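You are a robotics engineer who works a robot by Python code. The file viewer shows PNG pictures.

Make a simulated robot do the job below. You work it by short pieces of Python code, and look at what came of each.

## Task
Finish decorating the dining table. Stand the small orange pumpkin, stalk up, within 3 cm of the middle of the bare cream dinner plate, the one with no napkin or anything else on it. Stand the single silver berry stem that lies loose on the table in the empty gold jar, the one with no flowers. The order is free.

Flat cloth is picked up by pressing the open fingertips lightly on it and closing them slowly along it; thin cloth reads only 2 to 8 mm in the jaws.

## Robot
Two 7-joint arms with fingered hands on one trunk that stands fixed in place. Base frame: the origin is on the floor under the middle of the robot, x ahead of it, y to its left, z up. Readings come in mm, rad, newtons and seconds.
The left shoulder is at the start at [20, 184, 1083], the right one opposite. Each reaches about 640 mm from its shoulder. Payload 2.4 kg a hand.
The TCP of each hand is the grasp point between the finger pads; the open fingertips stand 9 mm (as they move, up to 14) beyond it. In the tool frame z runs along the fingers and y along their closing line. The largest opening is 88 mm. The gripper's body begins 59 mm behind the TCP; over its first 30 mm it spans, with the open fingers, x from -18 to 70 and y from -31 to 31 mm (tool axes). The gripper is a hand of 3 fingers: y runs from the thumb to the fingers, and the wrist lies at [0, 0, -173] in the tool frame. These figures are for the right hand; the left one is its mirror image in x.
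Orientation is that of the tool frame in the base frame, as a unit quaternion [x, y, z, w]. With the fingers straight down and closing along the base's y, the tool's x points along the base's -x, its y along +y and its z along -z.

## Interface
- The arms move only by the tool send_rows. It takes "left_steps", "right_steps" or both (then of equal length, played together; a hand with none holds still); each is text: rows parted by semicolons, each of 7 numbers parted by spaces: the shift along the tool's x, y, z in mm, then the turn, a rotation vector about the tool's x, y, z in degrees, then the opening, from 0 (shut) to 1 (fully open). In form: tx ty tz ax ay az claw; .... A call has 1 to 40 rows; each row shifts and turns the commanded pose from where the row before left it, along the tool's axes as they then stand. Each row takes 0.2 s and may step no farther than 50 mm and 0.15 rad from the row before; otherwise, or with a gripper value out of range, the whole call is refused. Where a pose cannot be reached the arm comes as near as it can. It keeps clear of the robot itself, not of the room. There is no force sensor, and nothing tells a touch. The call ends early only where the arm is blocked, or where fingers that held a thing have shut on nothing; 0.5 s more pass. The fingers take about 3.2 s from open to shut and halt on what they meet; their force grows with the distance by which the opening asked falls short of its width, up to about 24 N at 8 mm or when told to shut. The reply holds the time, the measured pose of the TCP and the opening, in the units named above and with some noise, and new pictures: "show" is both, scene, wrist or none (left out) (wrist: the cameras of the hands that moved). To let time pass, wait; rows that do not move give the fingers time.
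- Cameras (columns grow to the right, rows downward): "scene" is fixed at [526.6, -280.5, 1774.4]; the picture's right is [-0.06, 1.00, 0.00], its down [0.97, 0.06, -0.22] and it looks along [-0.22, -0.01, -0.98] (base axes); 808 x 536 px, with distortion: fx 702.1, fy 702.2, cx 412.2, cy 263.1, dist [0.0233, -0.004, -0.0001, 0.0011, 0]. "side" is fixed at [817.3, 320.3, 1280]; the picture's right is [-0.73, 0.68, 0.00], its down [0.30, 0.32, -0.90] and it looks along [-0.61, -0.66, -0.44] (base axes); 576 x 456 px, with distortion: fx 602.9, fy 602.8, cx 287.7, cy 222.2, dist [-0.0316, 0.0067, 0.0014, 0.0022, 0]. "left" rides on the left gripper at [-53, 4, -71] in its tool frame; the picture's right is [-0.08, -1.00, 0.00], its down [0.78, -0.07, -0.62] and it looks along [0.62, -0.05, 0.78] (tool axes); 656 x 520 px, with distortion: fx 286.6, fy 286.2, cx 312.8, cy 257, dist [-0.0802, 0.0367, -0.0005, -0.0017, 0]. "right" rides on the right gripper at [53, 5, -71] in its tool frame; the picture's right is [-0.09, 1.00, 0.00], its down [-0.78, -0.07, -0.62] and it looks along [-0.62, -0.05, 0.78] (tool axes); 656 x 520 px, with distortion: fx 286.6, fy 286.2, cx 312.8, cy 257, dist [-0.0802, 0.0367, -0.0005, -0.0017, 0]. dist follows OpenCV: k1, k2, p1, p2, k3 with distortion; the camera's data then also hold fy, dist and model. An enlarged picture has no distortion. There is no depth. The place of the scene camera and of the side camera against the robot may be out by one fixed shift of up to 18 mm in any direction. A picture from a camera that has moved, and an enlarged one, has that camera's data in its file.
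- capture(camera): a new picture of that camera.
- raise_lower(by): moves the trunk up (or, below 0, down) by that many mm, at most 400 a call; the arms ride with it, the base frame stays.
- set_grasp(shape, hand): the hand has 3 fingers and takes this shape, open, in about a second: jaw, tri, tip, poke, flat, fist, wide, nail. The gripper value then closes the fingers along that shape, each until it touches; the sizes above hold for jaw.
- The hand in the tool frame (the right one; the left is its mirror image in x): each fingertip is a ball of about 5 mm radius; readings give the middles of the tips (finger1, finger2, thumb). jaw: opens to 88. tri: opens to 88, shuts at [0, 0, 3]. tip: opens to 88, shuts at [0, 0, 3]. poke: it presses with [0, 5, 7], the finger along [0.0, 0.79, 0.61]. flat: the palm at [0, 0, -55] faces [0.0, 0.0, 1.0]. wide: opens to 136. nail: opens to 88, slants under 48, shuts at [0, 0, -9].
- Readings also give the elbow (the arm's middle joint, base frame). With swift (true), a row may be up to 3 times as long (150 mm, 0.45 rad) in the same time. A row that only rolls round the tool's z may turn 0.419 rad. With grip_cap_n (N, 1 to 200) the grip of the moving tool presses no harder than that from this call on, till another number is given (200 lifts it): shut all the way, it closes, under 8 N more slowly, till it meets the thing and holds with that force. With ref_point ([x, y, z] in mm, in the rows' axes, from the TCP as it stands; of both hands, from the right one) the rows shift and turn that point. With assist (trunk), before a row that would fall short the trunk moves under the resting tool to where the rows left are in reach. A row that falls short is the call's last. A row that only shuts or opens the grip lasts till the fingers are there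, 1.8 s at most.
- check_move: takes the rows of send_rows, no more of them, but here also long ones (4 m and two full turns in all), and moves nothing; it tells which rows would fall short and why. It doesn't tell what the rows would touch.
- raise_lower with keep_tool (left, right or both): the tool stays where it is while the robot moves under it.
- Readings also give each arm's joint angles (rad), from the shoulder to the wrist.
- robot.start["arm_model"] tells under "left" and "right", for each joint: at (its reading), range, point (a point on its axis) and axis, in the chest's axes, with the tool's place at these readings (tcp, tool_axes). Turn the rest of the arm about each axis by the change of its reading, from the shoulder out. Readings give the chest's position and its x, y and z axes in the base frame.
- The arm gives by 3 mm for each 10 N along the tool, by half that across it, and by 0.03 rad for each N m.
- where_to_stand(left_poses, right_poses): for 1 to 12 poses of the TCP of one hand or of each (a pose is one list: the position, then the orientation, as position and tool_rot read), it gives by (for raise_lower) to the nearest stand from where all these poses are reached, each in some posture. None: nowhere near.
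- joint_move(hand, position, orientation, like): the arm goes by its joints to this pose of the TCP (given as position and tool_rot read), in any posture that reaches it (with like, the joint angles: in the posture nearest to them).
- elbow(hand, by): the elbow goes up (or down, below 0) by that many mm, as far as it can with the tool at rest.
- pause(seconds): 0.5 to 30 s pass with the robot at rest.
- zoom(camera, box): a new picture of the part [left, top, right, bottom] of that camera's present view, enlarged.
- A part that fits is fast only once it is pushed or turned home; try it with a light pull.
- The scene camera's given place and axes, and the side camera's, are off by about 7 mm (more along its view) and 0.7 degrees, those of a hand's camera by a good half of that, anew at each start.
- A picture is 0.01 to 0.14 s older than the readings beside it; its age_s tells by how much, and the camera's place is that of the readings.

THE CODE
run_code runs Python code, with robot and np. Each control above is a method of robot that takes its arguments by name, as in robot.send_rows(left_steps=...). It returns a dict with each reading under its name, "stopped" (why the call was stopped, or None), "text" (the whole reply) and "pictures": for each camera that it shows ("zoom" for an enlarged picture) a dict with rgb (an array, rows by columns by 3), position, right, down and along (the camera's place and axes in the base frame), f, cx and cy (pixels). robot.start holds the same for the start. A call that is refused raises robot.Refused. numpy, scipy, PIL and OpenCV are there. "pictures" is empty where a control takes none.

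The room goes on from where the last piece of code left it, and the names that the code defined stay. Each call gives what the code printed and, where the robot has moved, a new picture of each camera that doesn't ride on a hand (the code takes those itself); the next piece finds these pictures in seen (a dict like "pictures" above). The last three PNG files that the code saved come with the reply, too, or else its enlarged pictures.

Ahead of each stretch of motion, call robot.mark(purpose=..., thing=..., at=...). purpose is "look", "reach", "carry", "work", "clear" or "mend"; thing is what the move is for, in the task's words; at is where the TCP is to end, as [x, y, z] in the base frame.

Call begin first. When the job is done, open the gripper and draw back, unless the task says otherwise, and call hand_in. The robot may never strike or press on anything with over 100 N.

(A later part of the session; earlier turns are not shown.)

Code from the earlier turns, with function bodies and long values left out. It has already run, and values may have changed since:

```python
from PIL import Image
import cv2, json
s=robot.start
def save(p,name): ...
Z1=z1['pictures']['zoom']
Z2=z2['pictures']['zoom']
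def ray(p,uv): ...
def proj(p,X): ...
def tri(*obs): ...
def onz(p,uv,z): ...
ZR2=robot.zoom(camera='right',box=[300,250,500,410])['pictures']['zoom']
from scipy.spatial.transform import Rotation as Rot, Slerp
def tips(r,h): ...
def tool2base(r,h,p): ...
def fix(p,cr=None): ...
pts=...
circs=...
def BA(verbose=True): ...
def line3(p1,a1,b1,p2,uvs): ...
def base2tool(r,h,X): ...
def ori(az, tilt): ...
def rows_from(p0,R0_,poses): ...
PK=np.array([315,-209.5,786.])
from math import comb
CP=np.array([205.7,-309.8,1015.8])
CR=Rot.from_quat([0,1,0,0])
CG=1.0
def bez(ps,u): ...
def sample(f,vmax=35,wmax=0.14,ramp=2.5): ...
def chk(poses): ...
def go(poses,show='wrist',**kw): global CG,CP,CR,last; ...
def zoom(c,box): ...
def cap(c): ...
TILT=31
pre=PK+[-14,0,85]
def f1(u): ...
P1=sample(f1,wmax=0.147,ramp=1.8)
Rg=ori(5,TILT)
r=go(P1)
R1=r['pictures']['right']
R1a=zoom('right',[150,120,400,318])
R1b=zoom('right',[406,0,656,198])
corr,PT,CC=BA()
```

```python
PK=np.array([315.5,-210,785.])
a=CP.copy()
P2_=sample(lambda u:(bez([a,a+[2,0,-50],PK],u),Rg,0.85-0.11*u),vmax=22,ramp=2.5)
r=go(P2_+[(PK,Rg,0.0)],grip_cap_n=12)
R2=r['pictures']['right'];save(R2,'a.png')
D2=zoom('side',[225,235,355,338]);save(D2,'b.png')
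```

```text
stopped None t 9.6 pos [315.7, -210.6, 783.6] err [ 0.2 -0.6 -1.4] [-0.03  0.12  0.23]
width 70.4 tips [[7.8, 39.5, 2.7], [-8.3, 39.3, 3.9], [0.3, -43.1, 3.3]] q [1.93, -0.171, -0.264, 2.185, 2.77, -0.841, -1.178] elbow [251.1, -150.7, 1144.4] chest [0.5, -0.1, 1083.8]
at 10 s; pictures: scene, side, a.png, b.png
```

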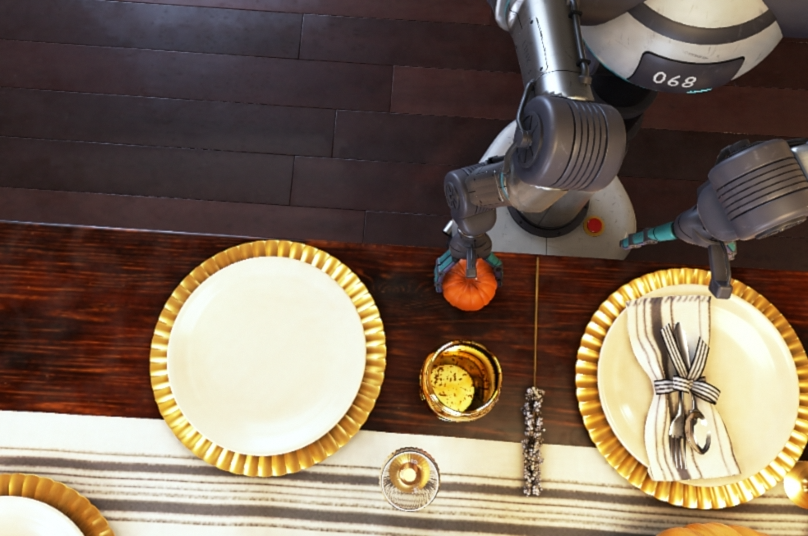

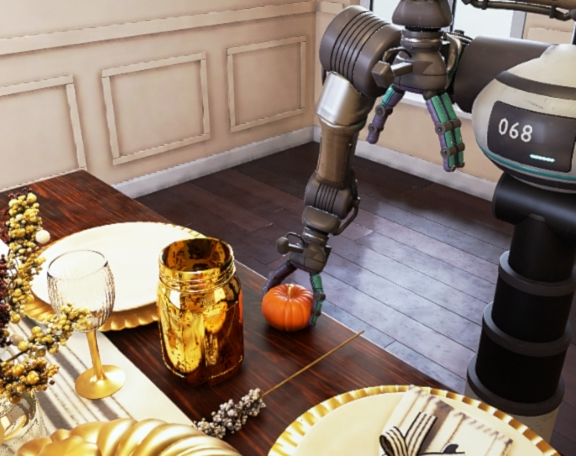

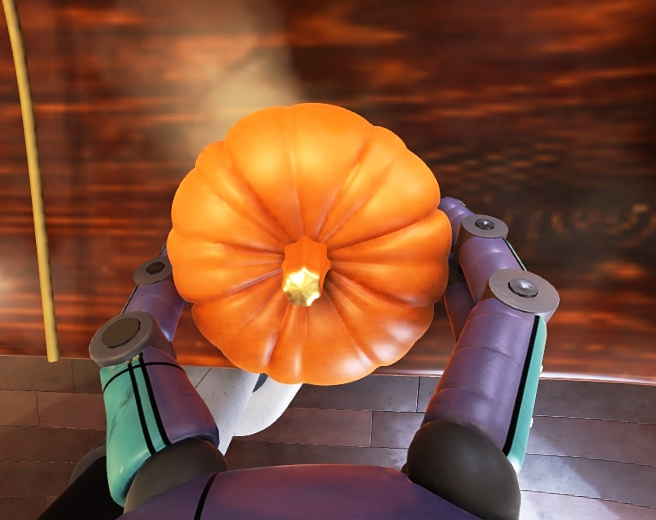

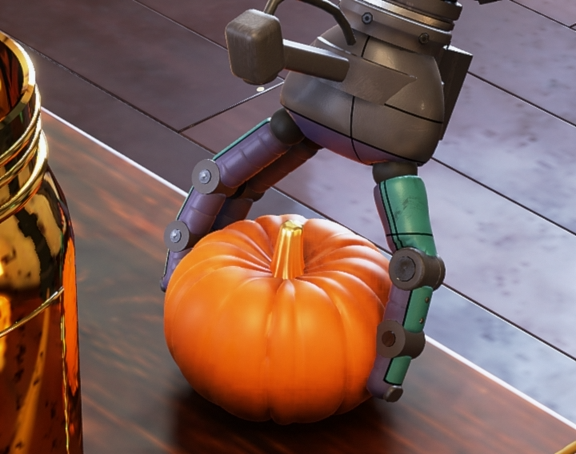

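```python
robot.mark(purpose='carry',thing='small orange pumpkin',at=[434,-485,796])
a=CP.copy();b=np.array([434,-485,816.])
sm=lambda u:u*u*(3-2*u)
P3=sample(lambda u:(bez([a,a+[0,0,85],[335,-360,875],b+[0,0,55],b],u),ori(5-40*sm(u),TILT),0.0),vmax=32,ramp=4)
chk(P3)
r=go(P3)
R3=r['pictures']['right'];save(R3,'a.png')
D3=zoom('side',[50,170,200,289]);save(D3,'b.png')
S3=zoom('scene',[150,270,390,430]);save(S3,'c.png')
```

```text
15 rows: every row is in reach
right fingertips at the last pose, as now bent (base frame): [[418.0, -523.0, 817.0], [408.0, -514.0, 808.0], [460.0, -451.0, 813.0]]
stopped None t 13.0 pos [432.9, -485.1, 815.0] err [-1.1 -0.1 -1. ] [0.04 0.09 0.08]
width 70.0 tips [[7.8, 39.5, 2.7], [-8.0, 39.4, 3.1], [0.3, -43.1, 3.3]] q [1.726, 0.794, 0.288, 0.876, 2.32, 0.37, -1.112] elbow [194.3, -350.1, 1085.1] chest [0.7, -0.1, 1083.1]
at 13 s; pictures: scene, side, a.png, b.png, c.png
```

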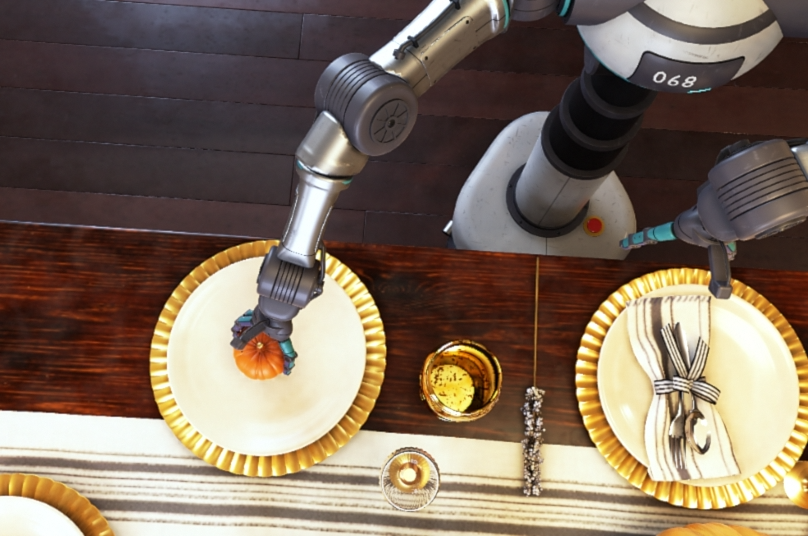

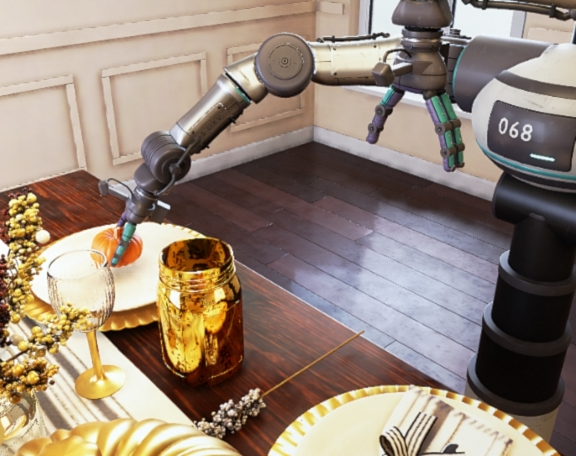

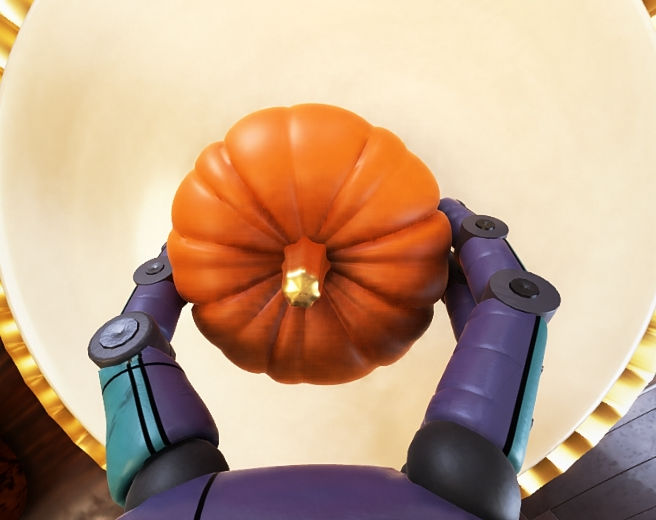

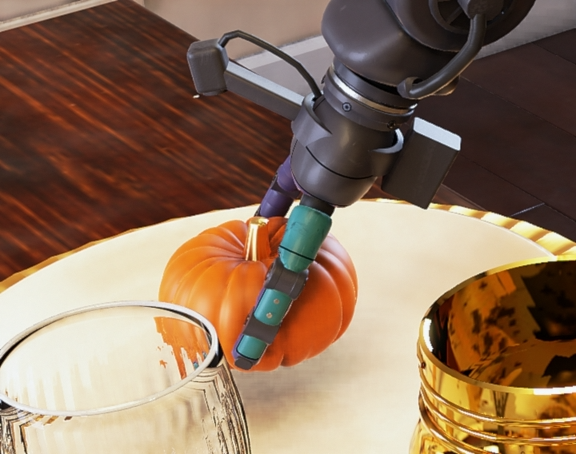

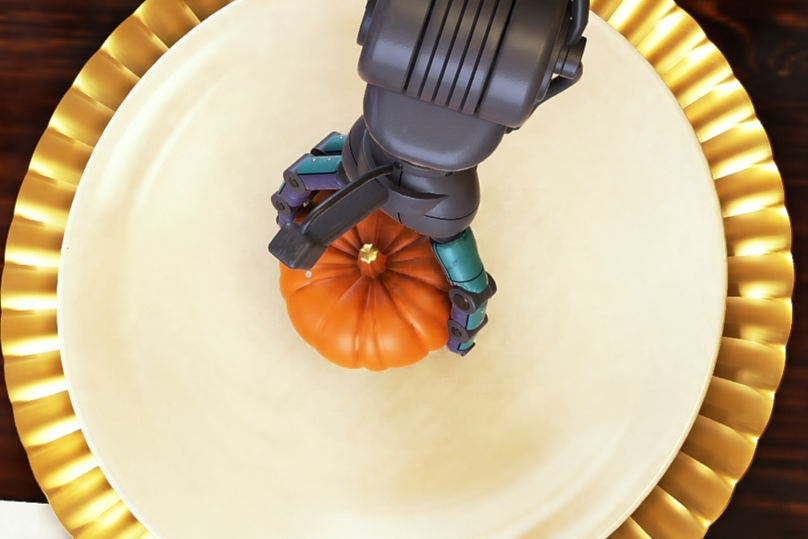

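```python
def shift(pa,pb,box):
    l,t,r_,b_=box
    A_=cv2.cvtColor(pa['rgb'],cv2.COLOR_RGB2HSV)[t:b_,l:r_];B_=cv2.cvtColor(pb['rgb'],cv2.COLOR_RGB2HSV)[t:b_,l:r_]
    out=[]
    for H in(A_,B_):
        m=((H[...,1]>170)&(H[...,0]<18)&(H[...,2]>60)).astype(np.uint8)
        c=max(cv2.findContours(m,cv2.RETR_EXTERNAL,cv2.CHAIN_APPROX_NONE)[0],key=cv2.contourArea)
        M=cv2.moments(cv2.convexHull(c));out.append([M['m10']/M['m00']+l,M['m01']/M['m00']+t,np.sqrt(M['m00']/np.pi)])
    return np.round(out,1)
Rp=ori(-35,TILT)
r=go([([435,-485,z],Rp,0) for z in(811,805,801,798,796)])
R4=r['pictures']['right'];save(R4,'a.png');print(shift(R3,R4,(150,80,470,400)))
D4=zoom('side',[80,215,170,286]);save(D4,'b.png')
```

```text
stopped None t 14.3 pos [435.8, -482.8, 795.1] err [ 0.8  2.2 -0.9] [0.04 0.09 0.08]
width 70.0 tips [[7.8, 39.5, 2.7], [-8.0, 39.4, 3.1], [0.3, -43.1, 3.3]] q [1.597, 0.777, 0.379, 0.77, 2.349, 0.372, -1.155] elbow [199.3, -344.4, 1064.6] chest [0.7, -0.1, 1083.1]
[[309.3 245.1 140.1]
 [309.2 245.3 140.4]]
at 14 s; pictures: scene, side, a.png, b.png
```

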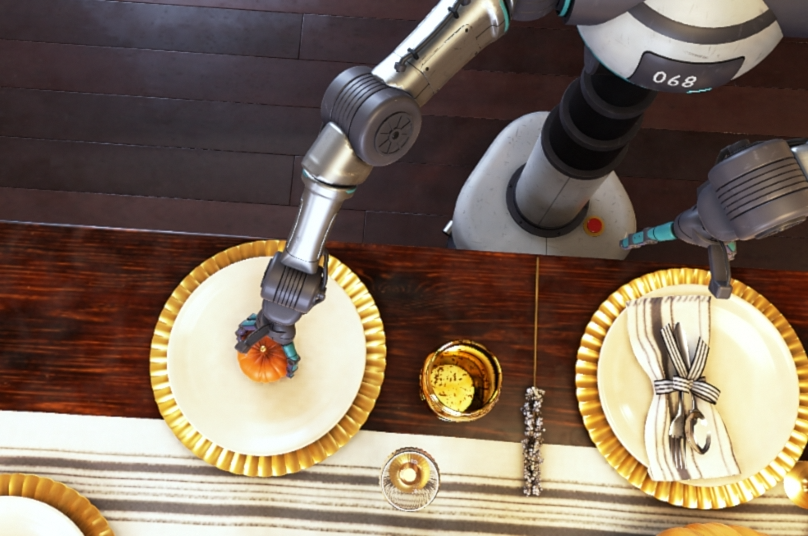

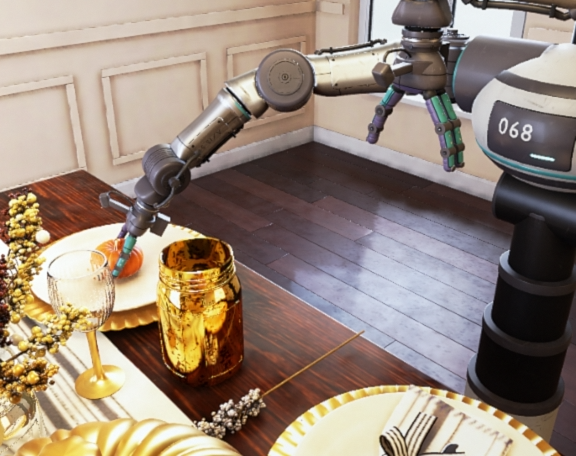

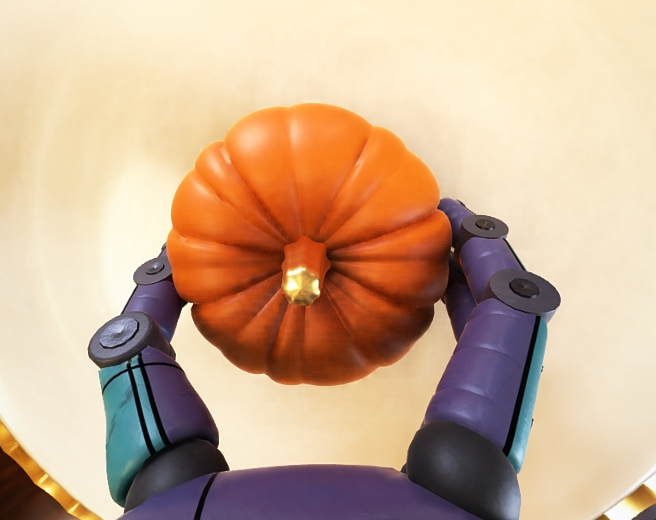

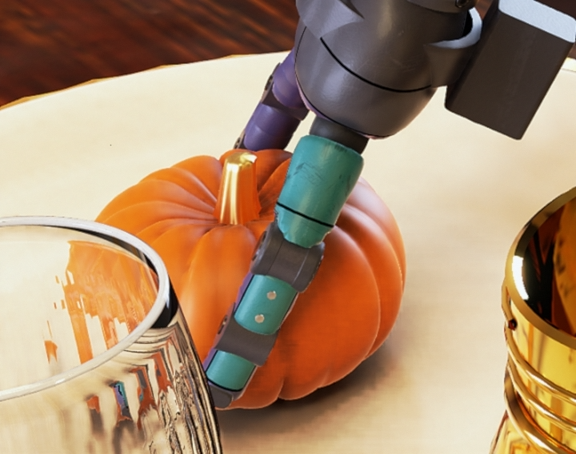

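```python
r=go([([435,-485,z],Rp,0) for z in(794,792)])
R5=r['pictures']['right'];save(R5,'a.png');print(shift(R4,R5,(150,80,470,400)))
D5=zoom('side',[80,215,170,286]);save(D5,'b.png')
def flow(pa,pb,box):
    l,t,r_,b_=box
    g=lambda p:cv2.cvtColor(p['rgb'],cv2.COLOR_RGB2GRAY)
    m=np.zeros(g(pa).shape,np.uint8);m[t:b_,l:r_]=255
    f=cv2.goodFeaturesToTrack(g(pa),40,0.03,4,mask=m)
    f2,st,_=cv2.calcOpticalFlowPyrLK(g(pa),g(pb),f,None)
    return np.median((f2-f)[st[:,0]==1,0],0).round(2)
print('stalk',flow(D4,D5,(215,150,262,225)),'hand',flow(D4,D5,(300,0,560,140)),'incam',flow(R4,R5,(280,240,330,310)),flow(R3,R4,(280,240,330,310)))
```

```text
stopped None t 15.0 pos [436.0, -484.6, 793.1] err [1.  0.4 1.1] [ 0.01 -0.02  0.09]
width 69.2 tips [[7.8, 39.5, 2.7], [-8.0, 39.4, 3.1], [0.3, -43.1, 3.3]] q [1.578, 0.775, 0.396, 0.75, 2.354, 0.375, -1.169] elbow [197.8, -344.5, 1060.2] chest [0.4, 0.3, 1083.1]
[[309.2 245.3 140.4]
 [309.4 246.1 141.9]]
stalk [-6.42  3.47] hand [-1.13  6.25] incam [-1.37 -5.52] [ 0.23 -1.68]
at 15 s; pictures: scene, side, a.png, b.png
```

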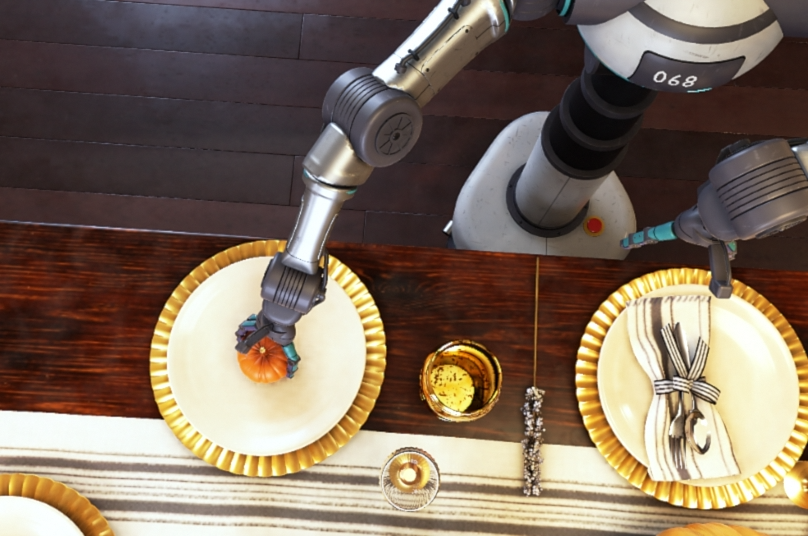

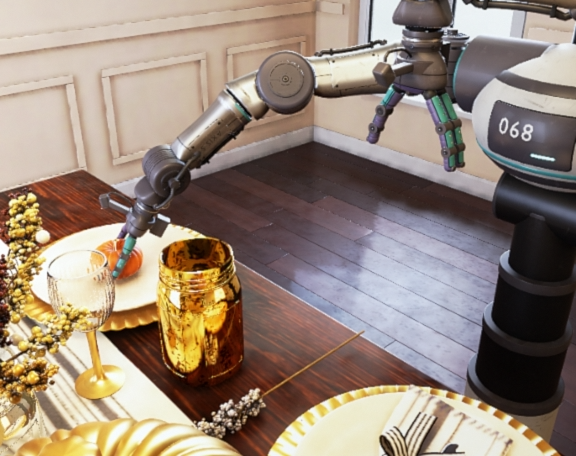

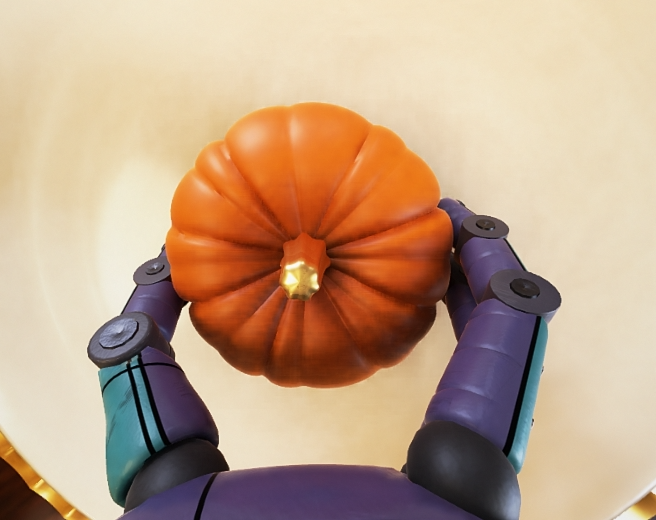

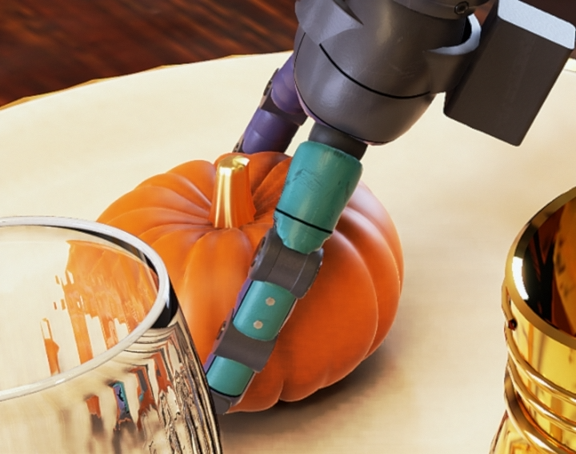

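```python
b=np.array([415,-455,880.])
robot.mark(purpose='clear',thing='small orange pumpkin',at=b.tolist())
a=CP.copy()
P6=[(a,Rp,0.74)]+sample(lambda u:(bez([a,a+[-12,9,55],b],u),ori(-35+3*u*u,TILT-2*u*u),0.74),vmax=28,ramp=2.5)
r=go(P6)
R6=r['pictures']['right'];save(R6,'a.png')
D6=zoom('side',[80,215,170,286]);save(D6,'b.png')
```

```text
stopped None t 18.4 pos [415.8, -454.9, 880.2] err [0.8 0.1 0.2] [-0.07  0.23  0.06]
width 95.5 tips [[7.9, 55.8, 0.7], [-7.8, 55.1, 0.1], [-0.3, -56.9, -1.5]] q [2.189, 0.757, -0.014, 1.29, 2.204, 0.372, -0.958] elbow [178.1, -347.4, 1163.9] chest [0.7, 0.0, 1082.8]
at 18 s; pictures: scene, side, a.png, b.png
```

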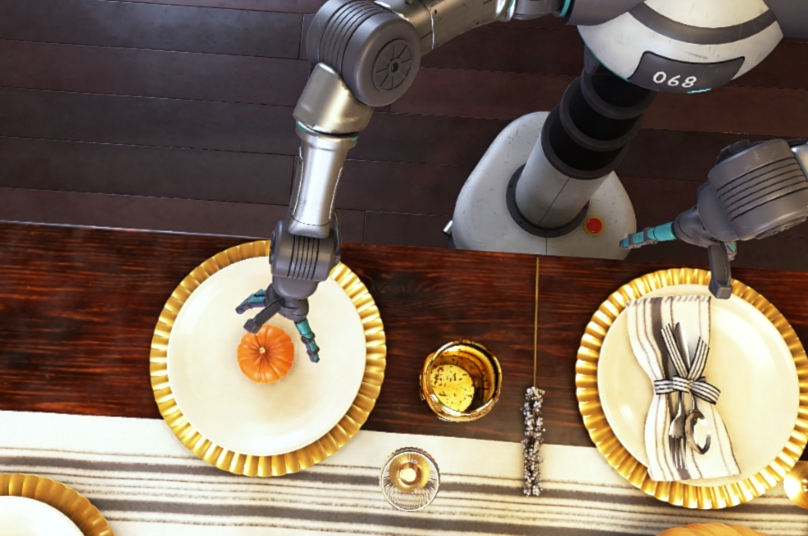

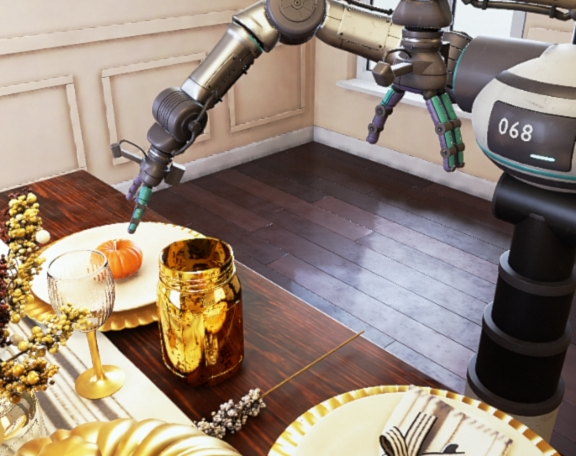

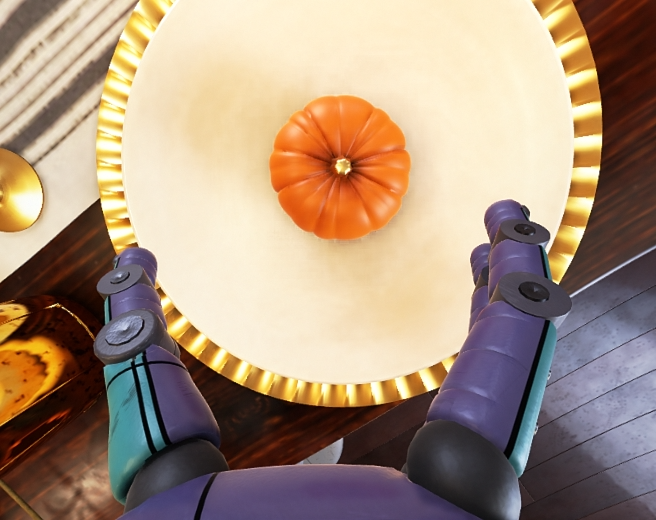

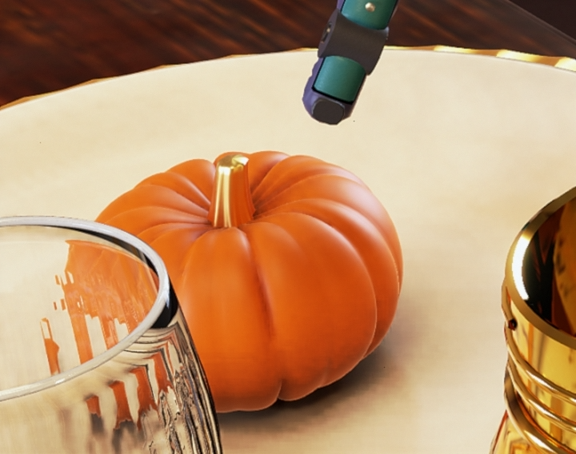

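```python
S6=zoom('scene',[195,305,335,398])
pts['stalk2']=[(R6,(343,166)),(D6,(233,159)),(dict(seen['scene'],cam='scene'),(262,349.5))]
circs['plate'].append((R6,[(122,160),(574,150),(345,384),(175,3),(530,3)]))
circs['charger'].append((R6,[(96,160),(603,150),(345,407)]))
corr,PT,CC=BA()
print('pumpkin',onz(fix(R6),(340,167.5),797))
def boxpts(lo,hi,n=5):
    return np.array(np.meshgrid(*[np.linspace(l,h,n) for l,h in zip(lo,hi)])).reshape(3,-1).T
def handpts(g):
    w=max(31,12+44*g)
    return np.vstack([boxpts([-18,-w,-59],[18,w,12]),boxpts([-22,-31,-150],[22,31,-59]),boxpts([18,-10,-100],[70,18,-59]),boxpts([-42,-7,-101],[-18,7,-71]),boxpts([-36,-38,-205],[36,38,-140])])
JC=CC['jar'][:2].copy();JZ=CC['jar'][2]
def dcyl(X,c,r,top):
    dr=np.linalg.norm(X[:,:2]-c,axis=1)-r;dz=X[:,2]-top
    return np.where((dr<0)&(dz<0),np.maximum(dr,dz),np.hypot(np.maximum(dr,0),np.maximum(dz,0))).min()
LH=tool2base(s,'left',handpts(1)*[-1,1,1])
from scipy.spatial import cKDTree
LT=cKDTree(LH)
def clear(poses,extra=None):
    for p,R,g in poses:
        X=np.array(p)+R.apply(handpts(g))
        o=[np.round(p),round(dcyl(X,JC,53,JZ)),round(dcyl(X,PT['glassrim'][:2],42,937)),round(LT.query(X)[0].min())]
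        if extra is not None:
            E=np.array(p)+R.apply(extra);o+=['stem',round(dcyl(E,JC,53,JZ)),round(dcyl(E,PT['glassrim'][:2],42,937)),round(LT.query(E)[0].min()),E[0].round(),E[-1].round()]
        print(*o)
a=CP.copy();b=np.array([437,-109.5,812.])
def f7(u):
    k=sm(min(1,u/0.8))
    return bez([a,[385,-410,985],[350,-250,1010],[400,-90,1010],[437,-105,920],b],u),ori(-32*(1-k),(TILT-2)*(1-k)),1-0.7*min(1,u/0.7)
P7=sample(f7,vmax=36,ramp=3.5)
clear(P7);chk(P7+[([437,-109.5,776],ori(0,0),0.3)])
```

```text
rms 0.48805816169257943 max 1.9489337656478072
scene [-2.53 -7.85  1.86  0.17  0.28 -0.26]
side [ 3.48 -7.22 11.43 -0.43 -0.05  0.11]
left [-1.09  0.91 -1.12 -0.01  0.15  0.11]
right [ 1.54  0.19  0.47  0.14 -0.58 -0.1 ]
end [ 270.2 -109.9  775.2] [0.7 0.7 1.2]
stalk [ 315.  -210.4  819.1] [0.6 0.5 1.1]
bstart [ 455.2 -109.7  774.8] [1.2 0.9 1.6]
glassrim [ 582.1 -277.6  936.5] [1.2 1.2 1.4]
stalk2 [ 434.8 -484.8  830.7] [0.7 0.9 1.4]
jar [ 459.6 -219.8  924.6   41.1] [0.9 0.7 0.9 0.3]
plate [ 434.9 -485.7  790.5  138.2] [0.7 0.7 1.1 0.4]
charger [ 435.3 -486.   777.7  166. ] [0.7 0.8 1.1 0.5]
foot [ 580.4 -278.   763.1   31.5] [1.3 1.1 1.4 0.5]
pumpkin [ 438.4 -487.2  797. ]
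[ 412. -451.  889.] 117 142 272
[ 407. -440.  906.] 113 139 262
[ 399. -420.  927.] 101 134 245
[ 392. -391.  948.] 81 127 222
[ 387. -359.  963.] 63 124 197
[ 383. -325.  974.] 51 126 172
[ 382. -289.  981.] 48 132 147
[ 383. -254.  985.] 49 141 119
[ 387. -218.  984.] 49 146 90
[ 394. -183.  977.] 42 145 61
[ 403. -152.  963.] 27 143 37
[ 414. -127.  939.] 15 138 35
[ 425. -113.  908.] 25 132 46
[ 432. -108.  873.] 28 129 54
[ 436. -108.  843.] 28 128 60
[ 437. -109.  822.] 27 126 69
[ 437. -110.  812.] 26 126 75
18 rows: every row is in reach
right fingertips at the last pose, as now bent (base frame): [[446.0, -166.0, 775.0], [430.0, -165.0, 775.0], [438.0, -53.0, 776.0]]
at 18 s; pictures: scene, side, 047_zoom.png
```

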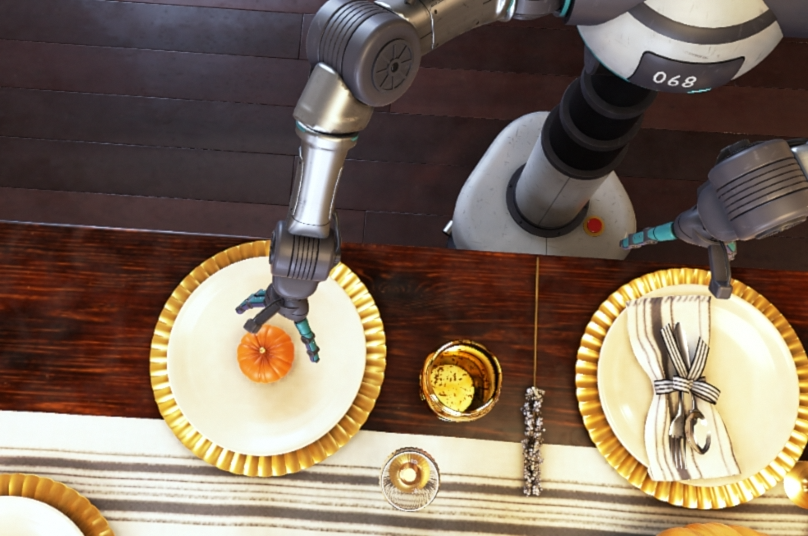

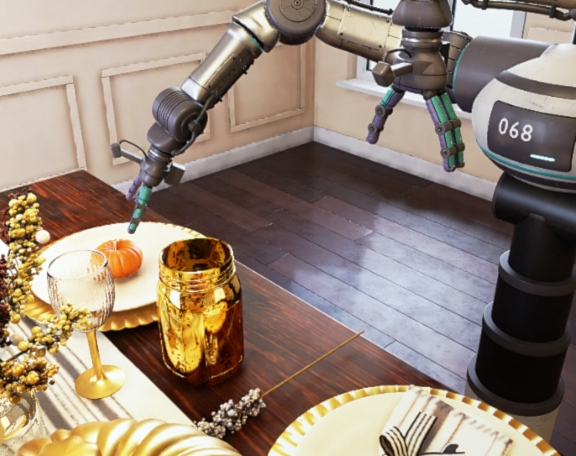

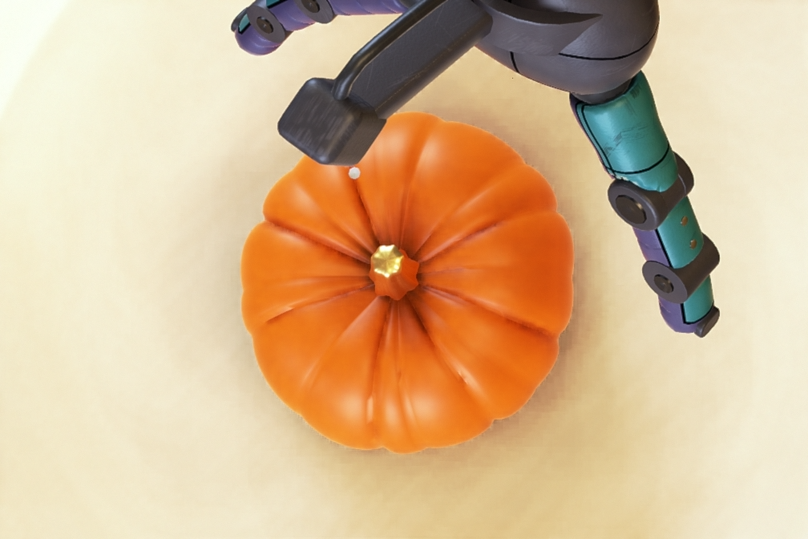

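```python
def f7(u):
    k=sm(min(1,u/0.72))
    return bez([a,[390,-410,990],[370,-250,1010],[415,-80,1025],[437,-102,940],b],u),ori(-32*(1-k),(TILT-2)*(1-k)),1-0.7*min(1,u/0.5)
P7=sample(f7,vmax=33,ramp=3.5)
clear(P7)
c=robot.check_move(right_steps=rows_from(CP,CR,P7));print(c['text'])
mj=min(dcyl(np.array(p)+R.apply(handpts(g)),JC,53,JZ) for p,R,g in P7)
if 'every row is in reach' in c['text'] and mj>20:
    robot.mark(purpose='reach',thing='silver berry stem',at=[437,-109.5,777])
    robot.set_grasp(shape='jaw',hand='right')
    r=go(P7)
    R7=r['pictures']['right'];save(R7,'a.png')
    D7=zoom('side',[210,300,360,419]);save(D7,'b.png')
```

```text
[ 413. -451.  888.] 118 142 273
[ 409. -442.  904.] 114 140 264
[ 404. -424.  925.] 105 134 250
[ 399. -399.  944.] 89 127 231
[ 396. -371.  960.] 70 121 210
[ 393. -341.  972.] 57 120 189
[ 393. -310.  982.] 51 122 167
[ 393. -279.  988.] 51 128 144
[ 396. -247.  991.] 54 135 118
[ 399. -214.  992.] 55 137 91
[ 404. -183.  987.] 51 137 65
[ 411. -153.  977.] 41 141 46
[ 419. -128.  958.] 25 144 42
[ 426. -113.  931.] 24 138 43
[ 432. -107.  900.] 30 132 48
[ 435. -106.  867.] 30 130 57
[ 437. -108.  840.] 28 128 61
[ 437. -109.  821.] 27 126 70
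[ 437. -110.  812.] 26 126 75
every row is in reach
right fingertips at the last pose, as now bent (base frame): [[446.0, -165.0, 812.0], [430.0, -164.0, 812.0], [438.0, -52.0, 813.0]]
stopped None t 23.6 pos [438.5, -109.1, 812.2] err [1.5 0.4 0.2] [ 0.    0.11 -0.  ]
width 26.1 tips [[8.3, 18.2, 3.5], [-7.9, 17.9, 3.2], [-0.1, -19.4, 2.9]] q [1.703, 0.073, 0.602, 0.911, 2.384, 0.977, -1.063] elbow [258.1, -187.6, 1090.5] chest [-0.0, -0.6, 1083.5]
at 24 s; pictures: scene, side, a.png, b.png
```

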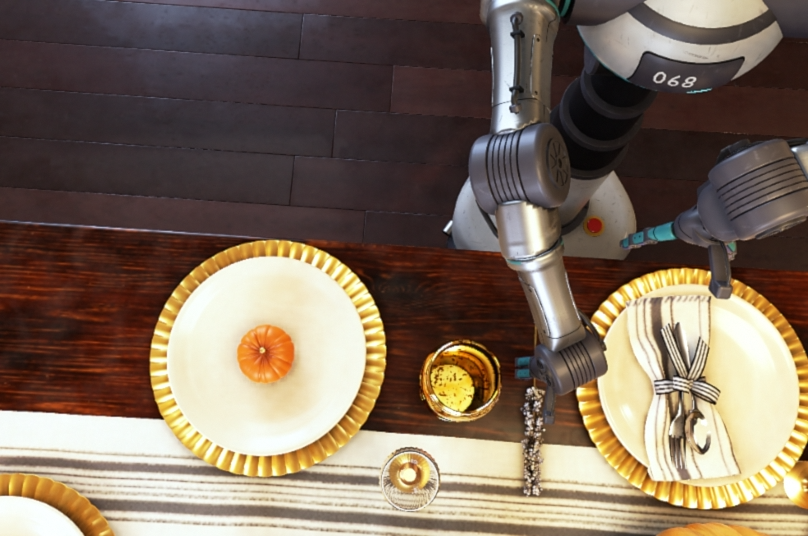

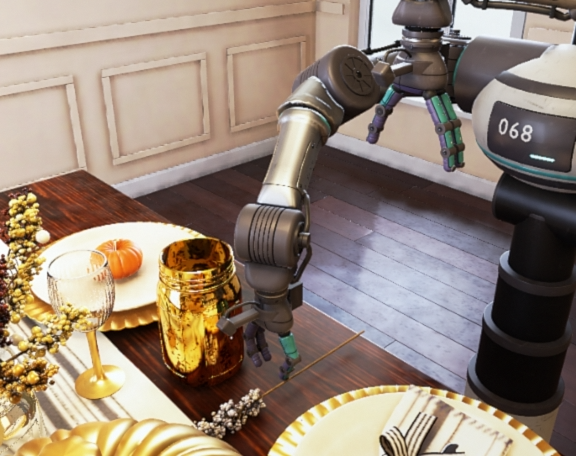

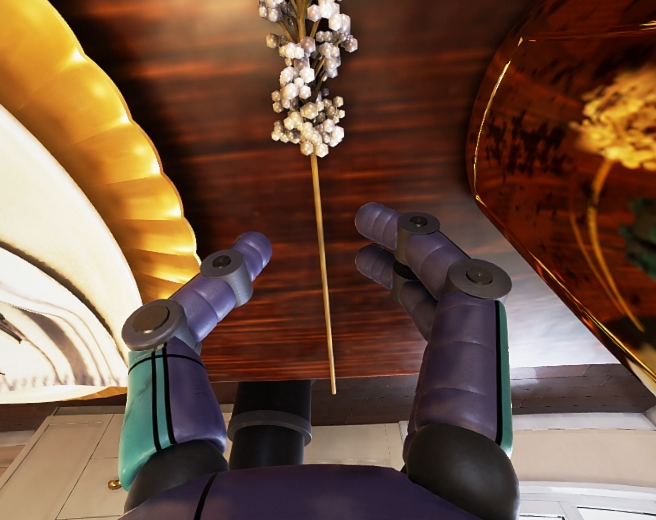

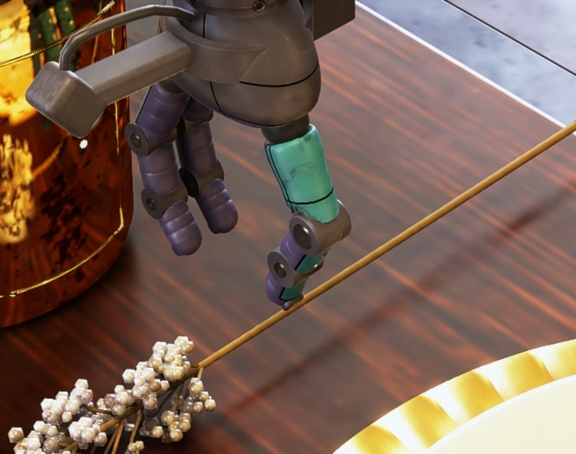

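```python
D7b=zoom('side',[228,335,324,411]);
R7b=zoom('right',[210,120,420,286])
rs=[robot.capture(camera='right') for _ in range(8)]
mp=np.mean([x['right_position'] for x in rs],0) if 'right_position' in rs[0] else None
print(mp,[x['pictures']['right']['position'] for x in rs][:4],rs[-1].get('time_s'))
def draw(p,X,name,rad=5):
    im=p['rgb'].copy();q=fix(p)
    for x in np.atleast_2d(X):
        uv=proj(q,x)[0];d=(x-q['position'])@q['along']
        cv2.circle(im,(int(round(uv[0]*8)),int(round(uv[1]*8))),int(rad*q['f']/d*8),(0,255,0),1,cv2.LINE_AA,3)
    Image.fromarray(im).save(name)
T7=tips(last,'right');print(T7)
draw(D7b,T7,'a.png');draw(R7b,T7,'b.png')
print(line3(R7,(313.5,157),(334,392),D7,[(200,365),(400,239),(570,130)]))
```

```text
None [array([ 493.4, -113.3,  883.5]), array([ 493.4, -113.3,  883.5]), array([ 493.4, -113.3,  883.5]), array([ 493.4, -113.3,  883.5])] None
[[ 446.79298341 -127.3         808.68340702]
 [ 430.59361581 -127.          809.01580638]
 [ 438.39420021  -89.7         809.3002058 ]]
[[ 455.1 -110.7  773.7]
 [ 366.2 -110.6  773.3]
 [ 279.4 -110.5  773.6]]
at 24 s; pictures: a.png, b.png
```

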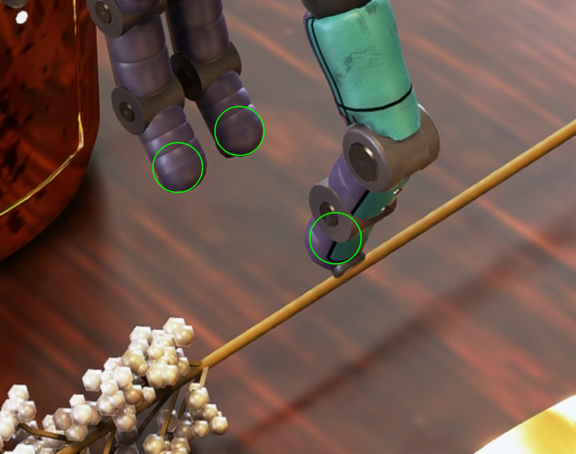

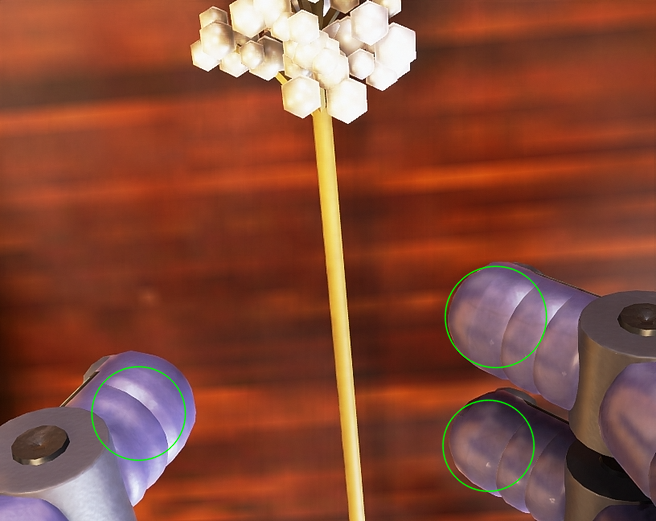

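```python
Rv=ori(0,0)
G=np.array([437.5,-111,776.3])
a=CP.copy()
P8=[(a+(G-a)*u,Rv,0.3-0.06*u) for u in (0.2,0.5,0.77,0.93,1)]+[(G,Rv,0.0)]
r=go(P8,grip_cap_n=15)
R8=r['pictures']['right'];save(R8,'a.png')
D8=zoom('side',[228,335,324,411]);save(D8,'b.png')
R8b=zoom('right',[240,150,400,290]);save(R8b,'c.png')
```

```text
stopped None t 26.5 pos [439.2, -113.1, 776.3] err [ 1.7 -2.1  0. ] [ 0.    0.23 -0.  ]
width 2.0 tips [[8.1, -0.4, 1.3], [-8.2, -0.5, 0.5], [-0.6, -1.0, -0.3]] q [1.569, 0.047, 0.609, 0.775, 2.368, 0.958, -1.107] elbow [257.3, -181.4, 1063.0] chest [0.1, -0.6, 1083.5]
at 26 s; pictures: scene, side, a.png, b.png, c.png
```

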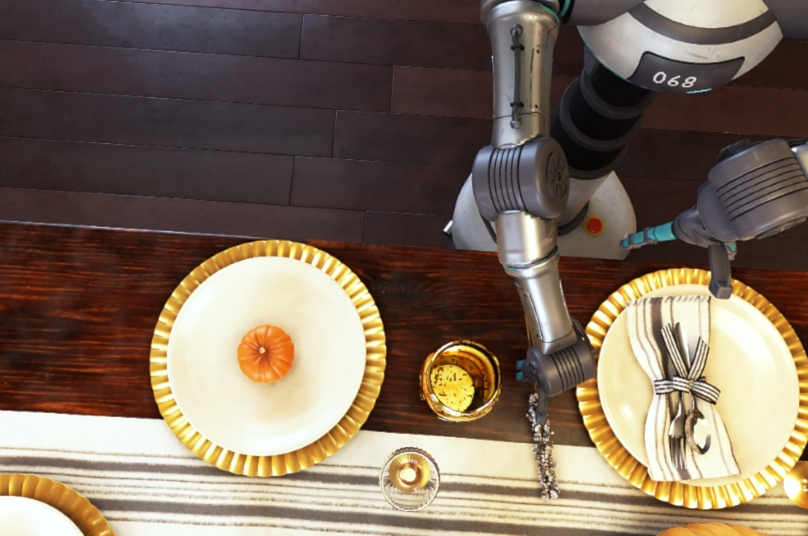

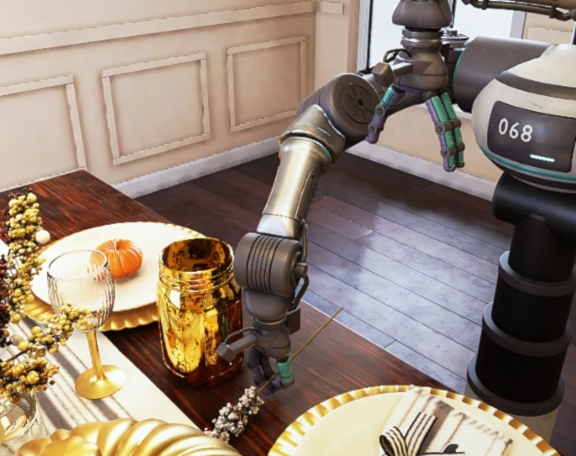

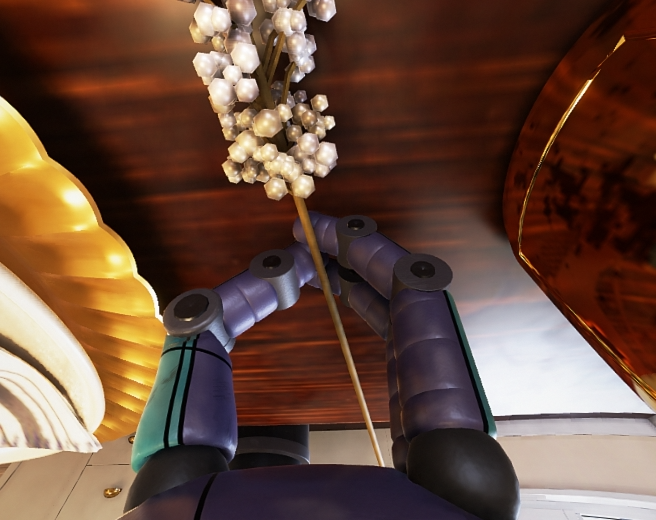

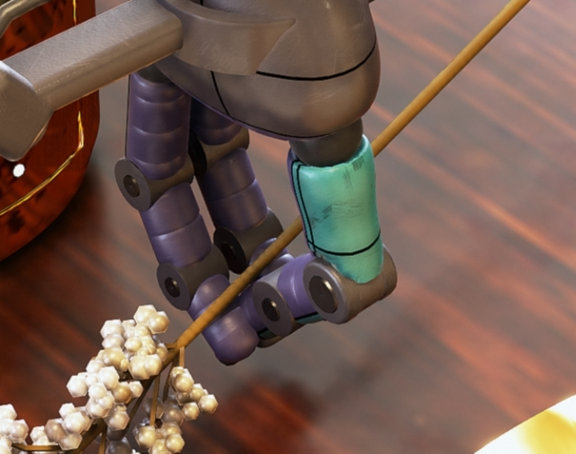

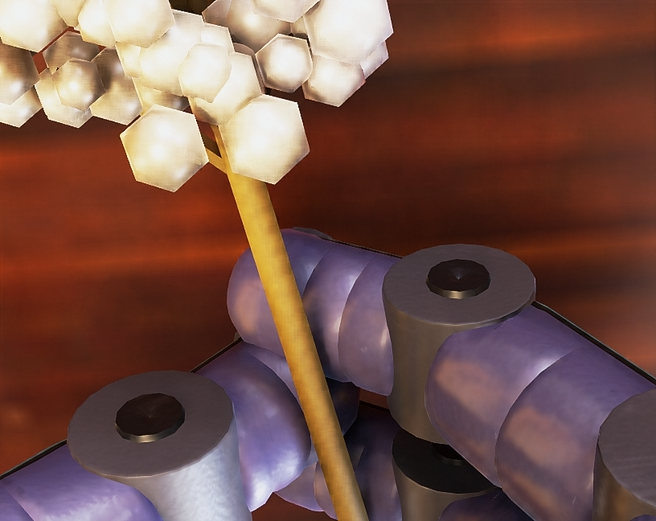

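```python
D8b=zoom('side',[185,295,385,453]);save(D8b,'a.png')
S8=zoom('scene',[455,385,635,505]);save(S8,'b.png')
L8=zoom('left',[350,0,570,175]);save(L8,'c.png')
```

```text
at 26 s; pictures: a.png, b.png, c.png
```

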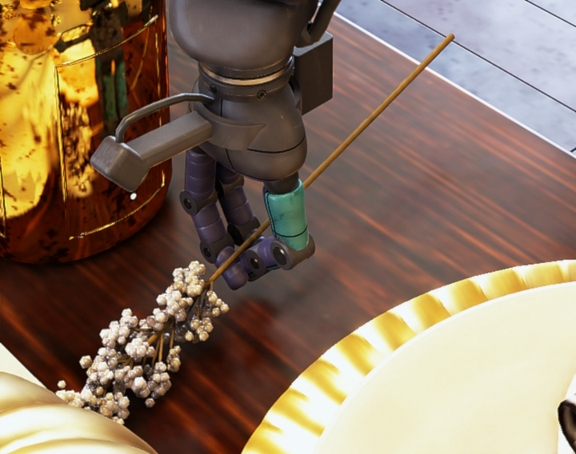

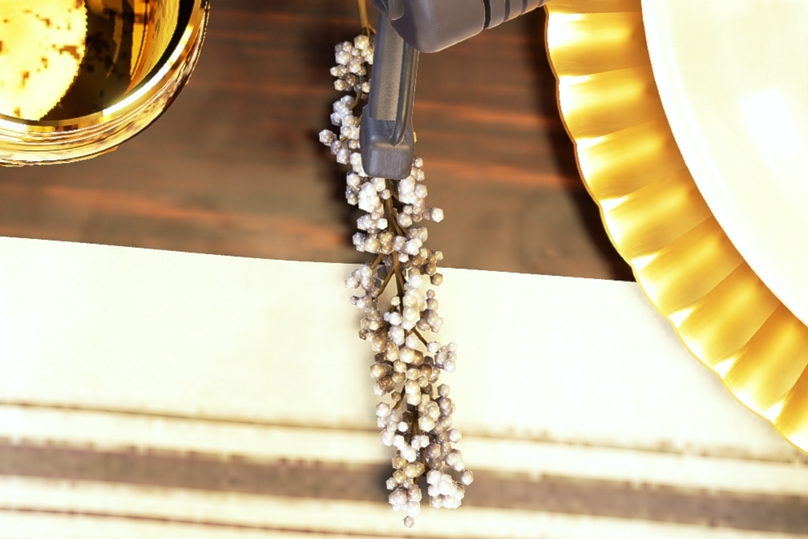

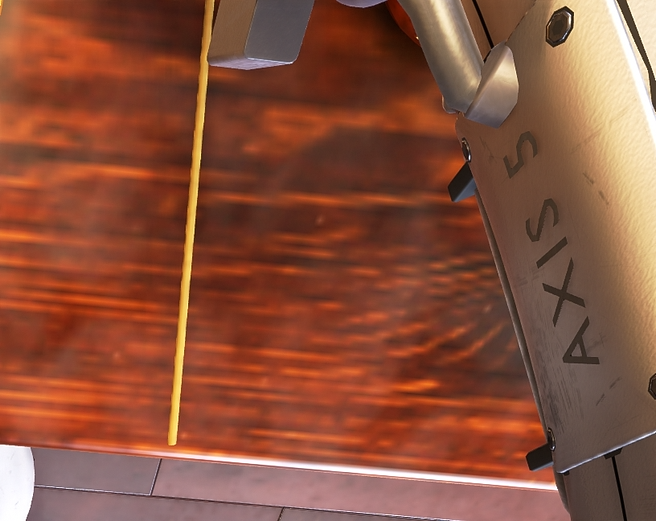

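```python
F,e=tri((fix(L8),(172,443)),(fix(D8b),(452,36)));print(F,e)
Bs,e=tri((fix(S8),(365,28)),(fix(D8),(177,345)));print(Bs,e)
d=(Bs-F)/np.linalg.norm(Bs-F);print(d,np.linalg.norm(Bs-F),F+d*330,F+d*168)
print(line3(R8,(299,199),(382,464),D8b,[(212,279),(310,181),(452,36)]))
print(onz(fix(S8),(425,508),766))
```

```text
[ 280.8 -142.2  802.3] [np.float64(0.2), np.float64(0.2)]
[ 463.1 -109.2  784.4] [np.float64(0.0), np.float64(0.0)]
[ 0.97944669  0.17729973 -0.09617167] 186.12549529819927 [604.01740718 -83.69108921 770.56334839] [ 445.34704365 -112.41364542  786.14315918]
[[ 459.9 -111.2  781.8]
 [ 392.8 -123.3  788. ]
 [ 278.4 -144.1  800.1]]
[605.  -84.2 766. ]
at 26 s; pictures: none, as the robot has not moved
```

```python
robot.mark(purpose='mend',thing='silver berry stem',at=[483,-106,776])
r=go([(G,Rv,0.62)])
R9=r['pictures']['right'];save(R9,'a.png')
D9=zoom('side',[185,295,385,453]);save(D9,'b.png')
S9=zoom('scene',[455,385,635,505]);save(S9,'c.png')
```

```text
stopped None t 27.8 pos [439.1, -113.1, 776.3] err [ 1.6 -2.1  0. ] [ 0.    0.23 -0.  ]
width 53.3 tips [[7.3, 32.3, 3.8], [-7.7, 32.2, 3.9], [-0.3, -33.0, 2.6]] q [1.569, 0.047, 0.609, 0.775, 2.368, 0.96, -1.107] elbow [257.3, -181.4, 1063.0] chest [0.1, -0.6, 1083.5]
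at 28 s; pictures: scene, side, a.png, b.png, c.png
```

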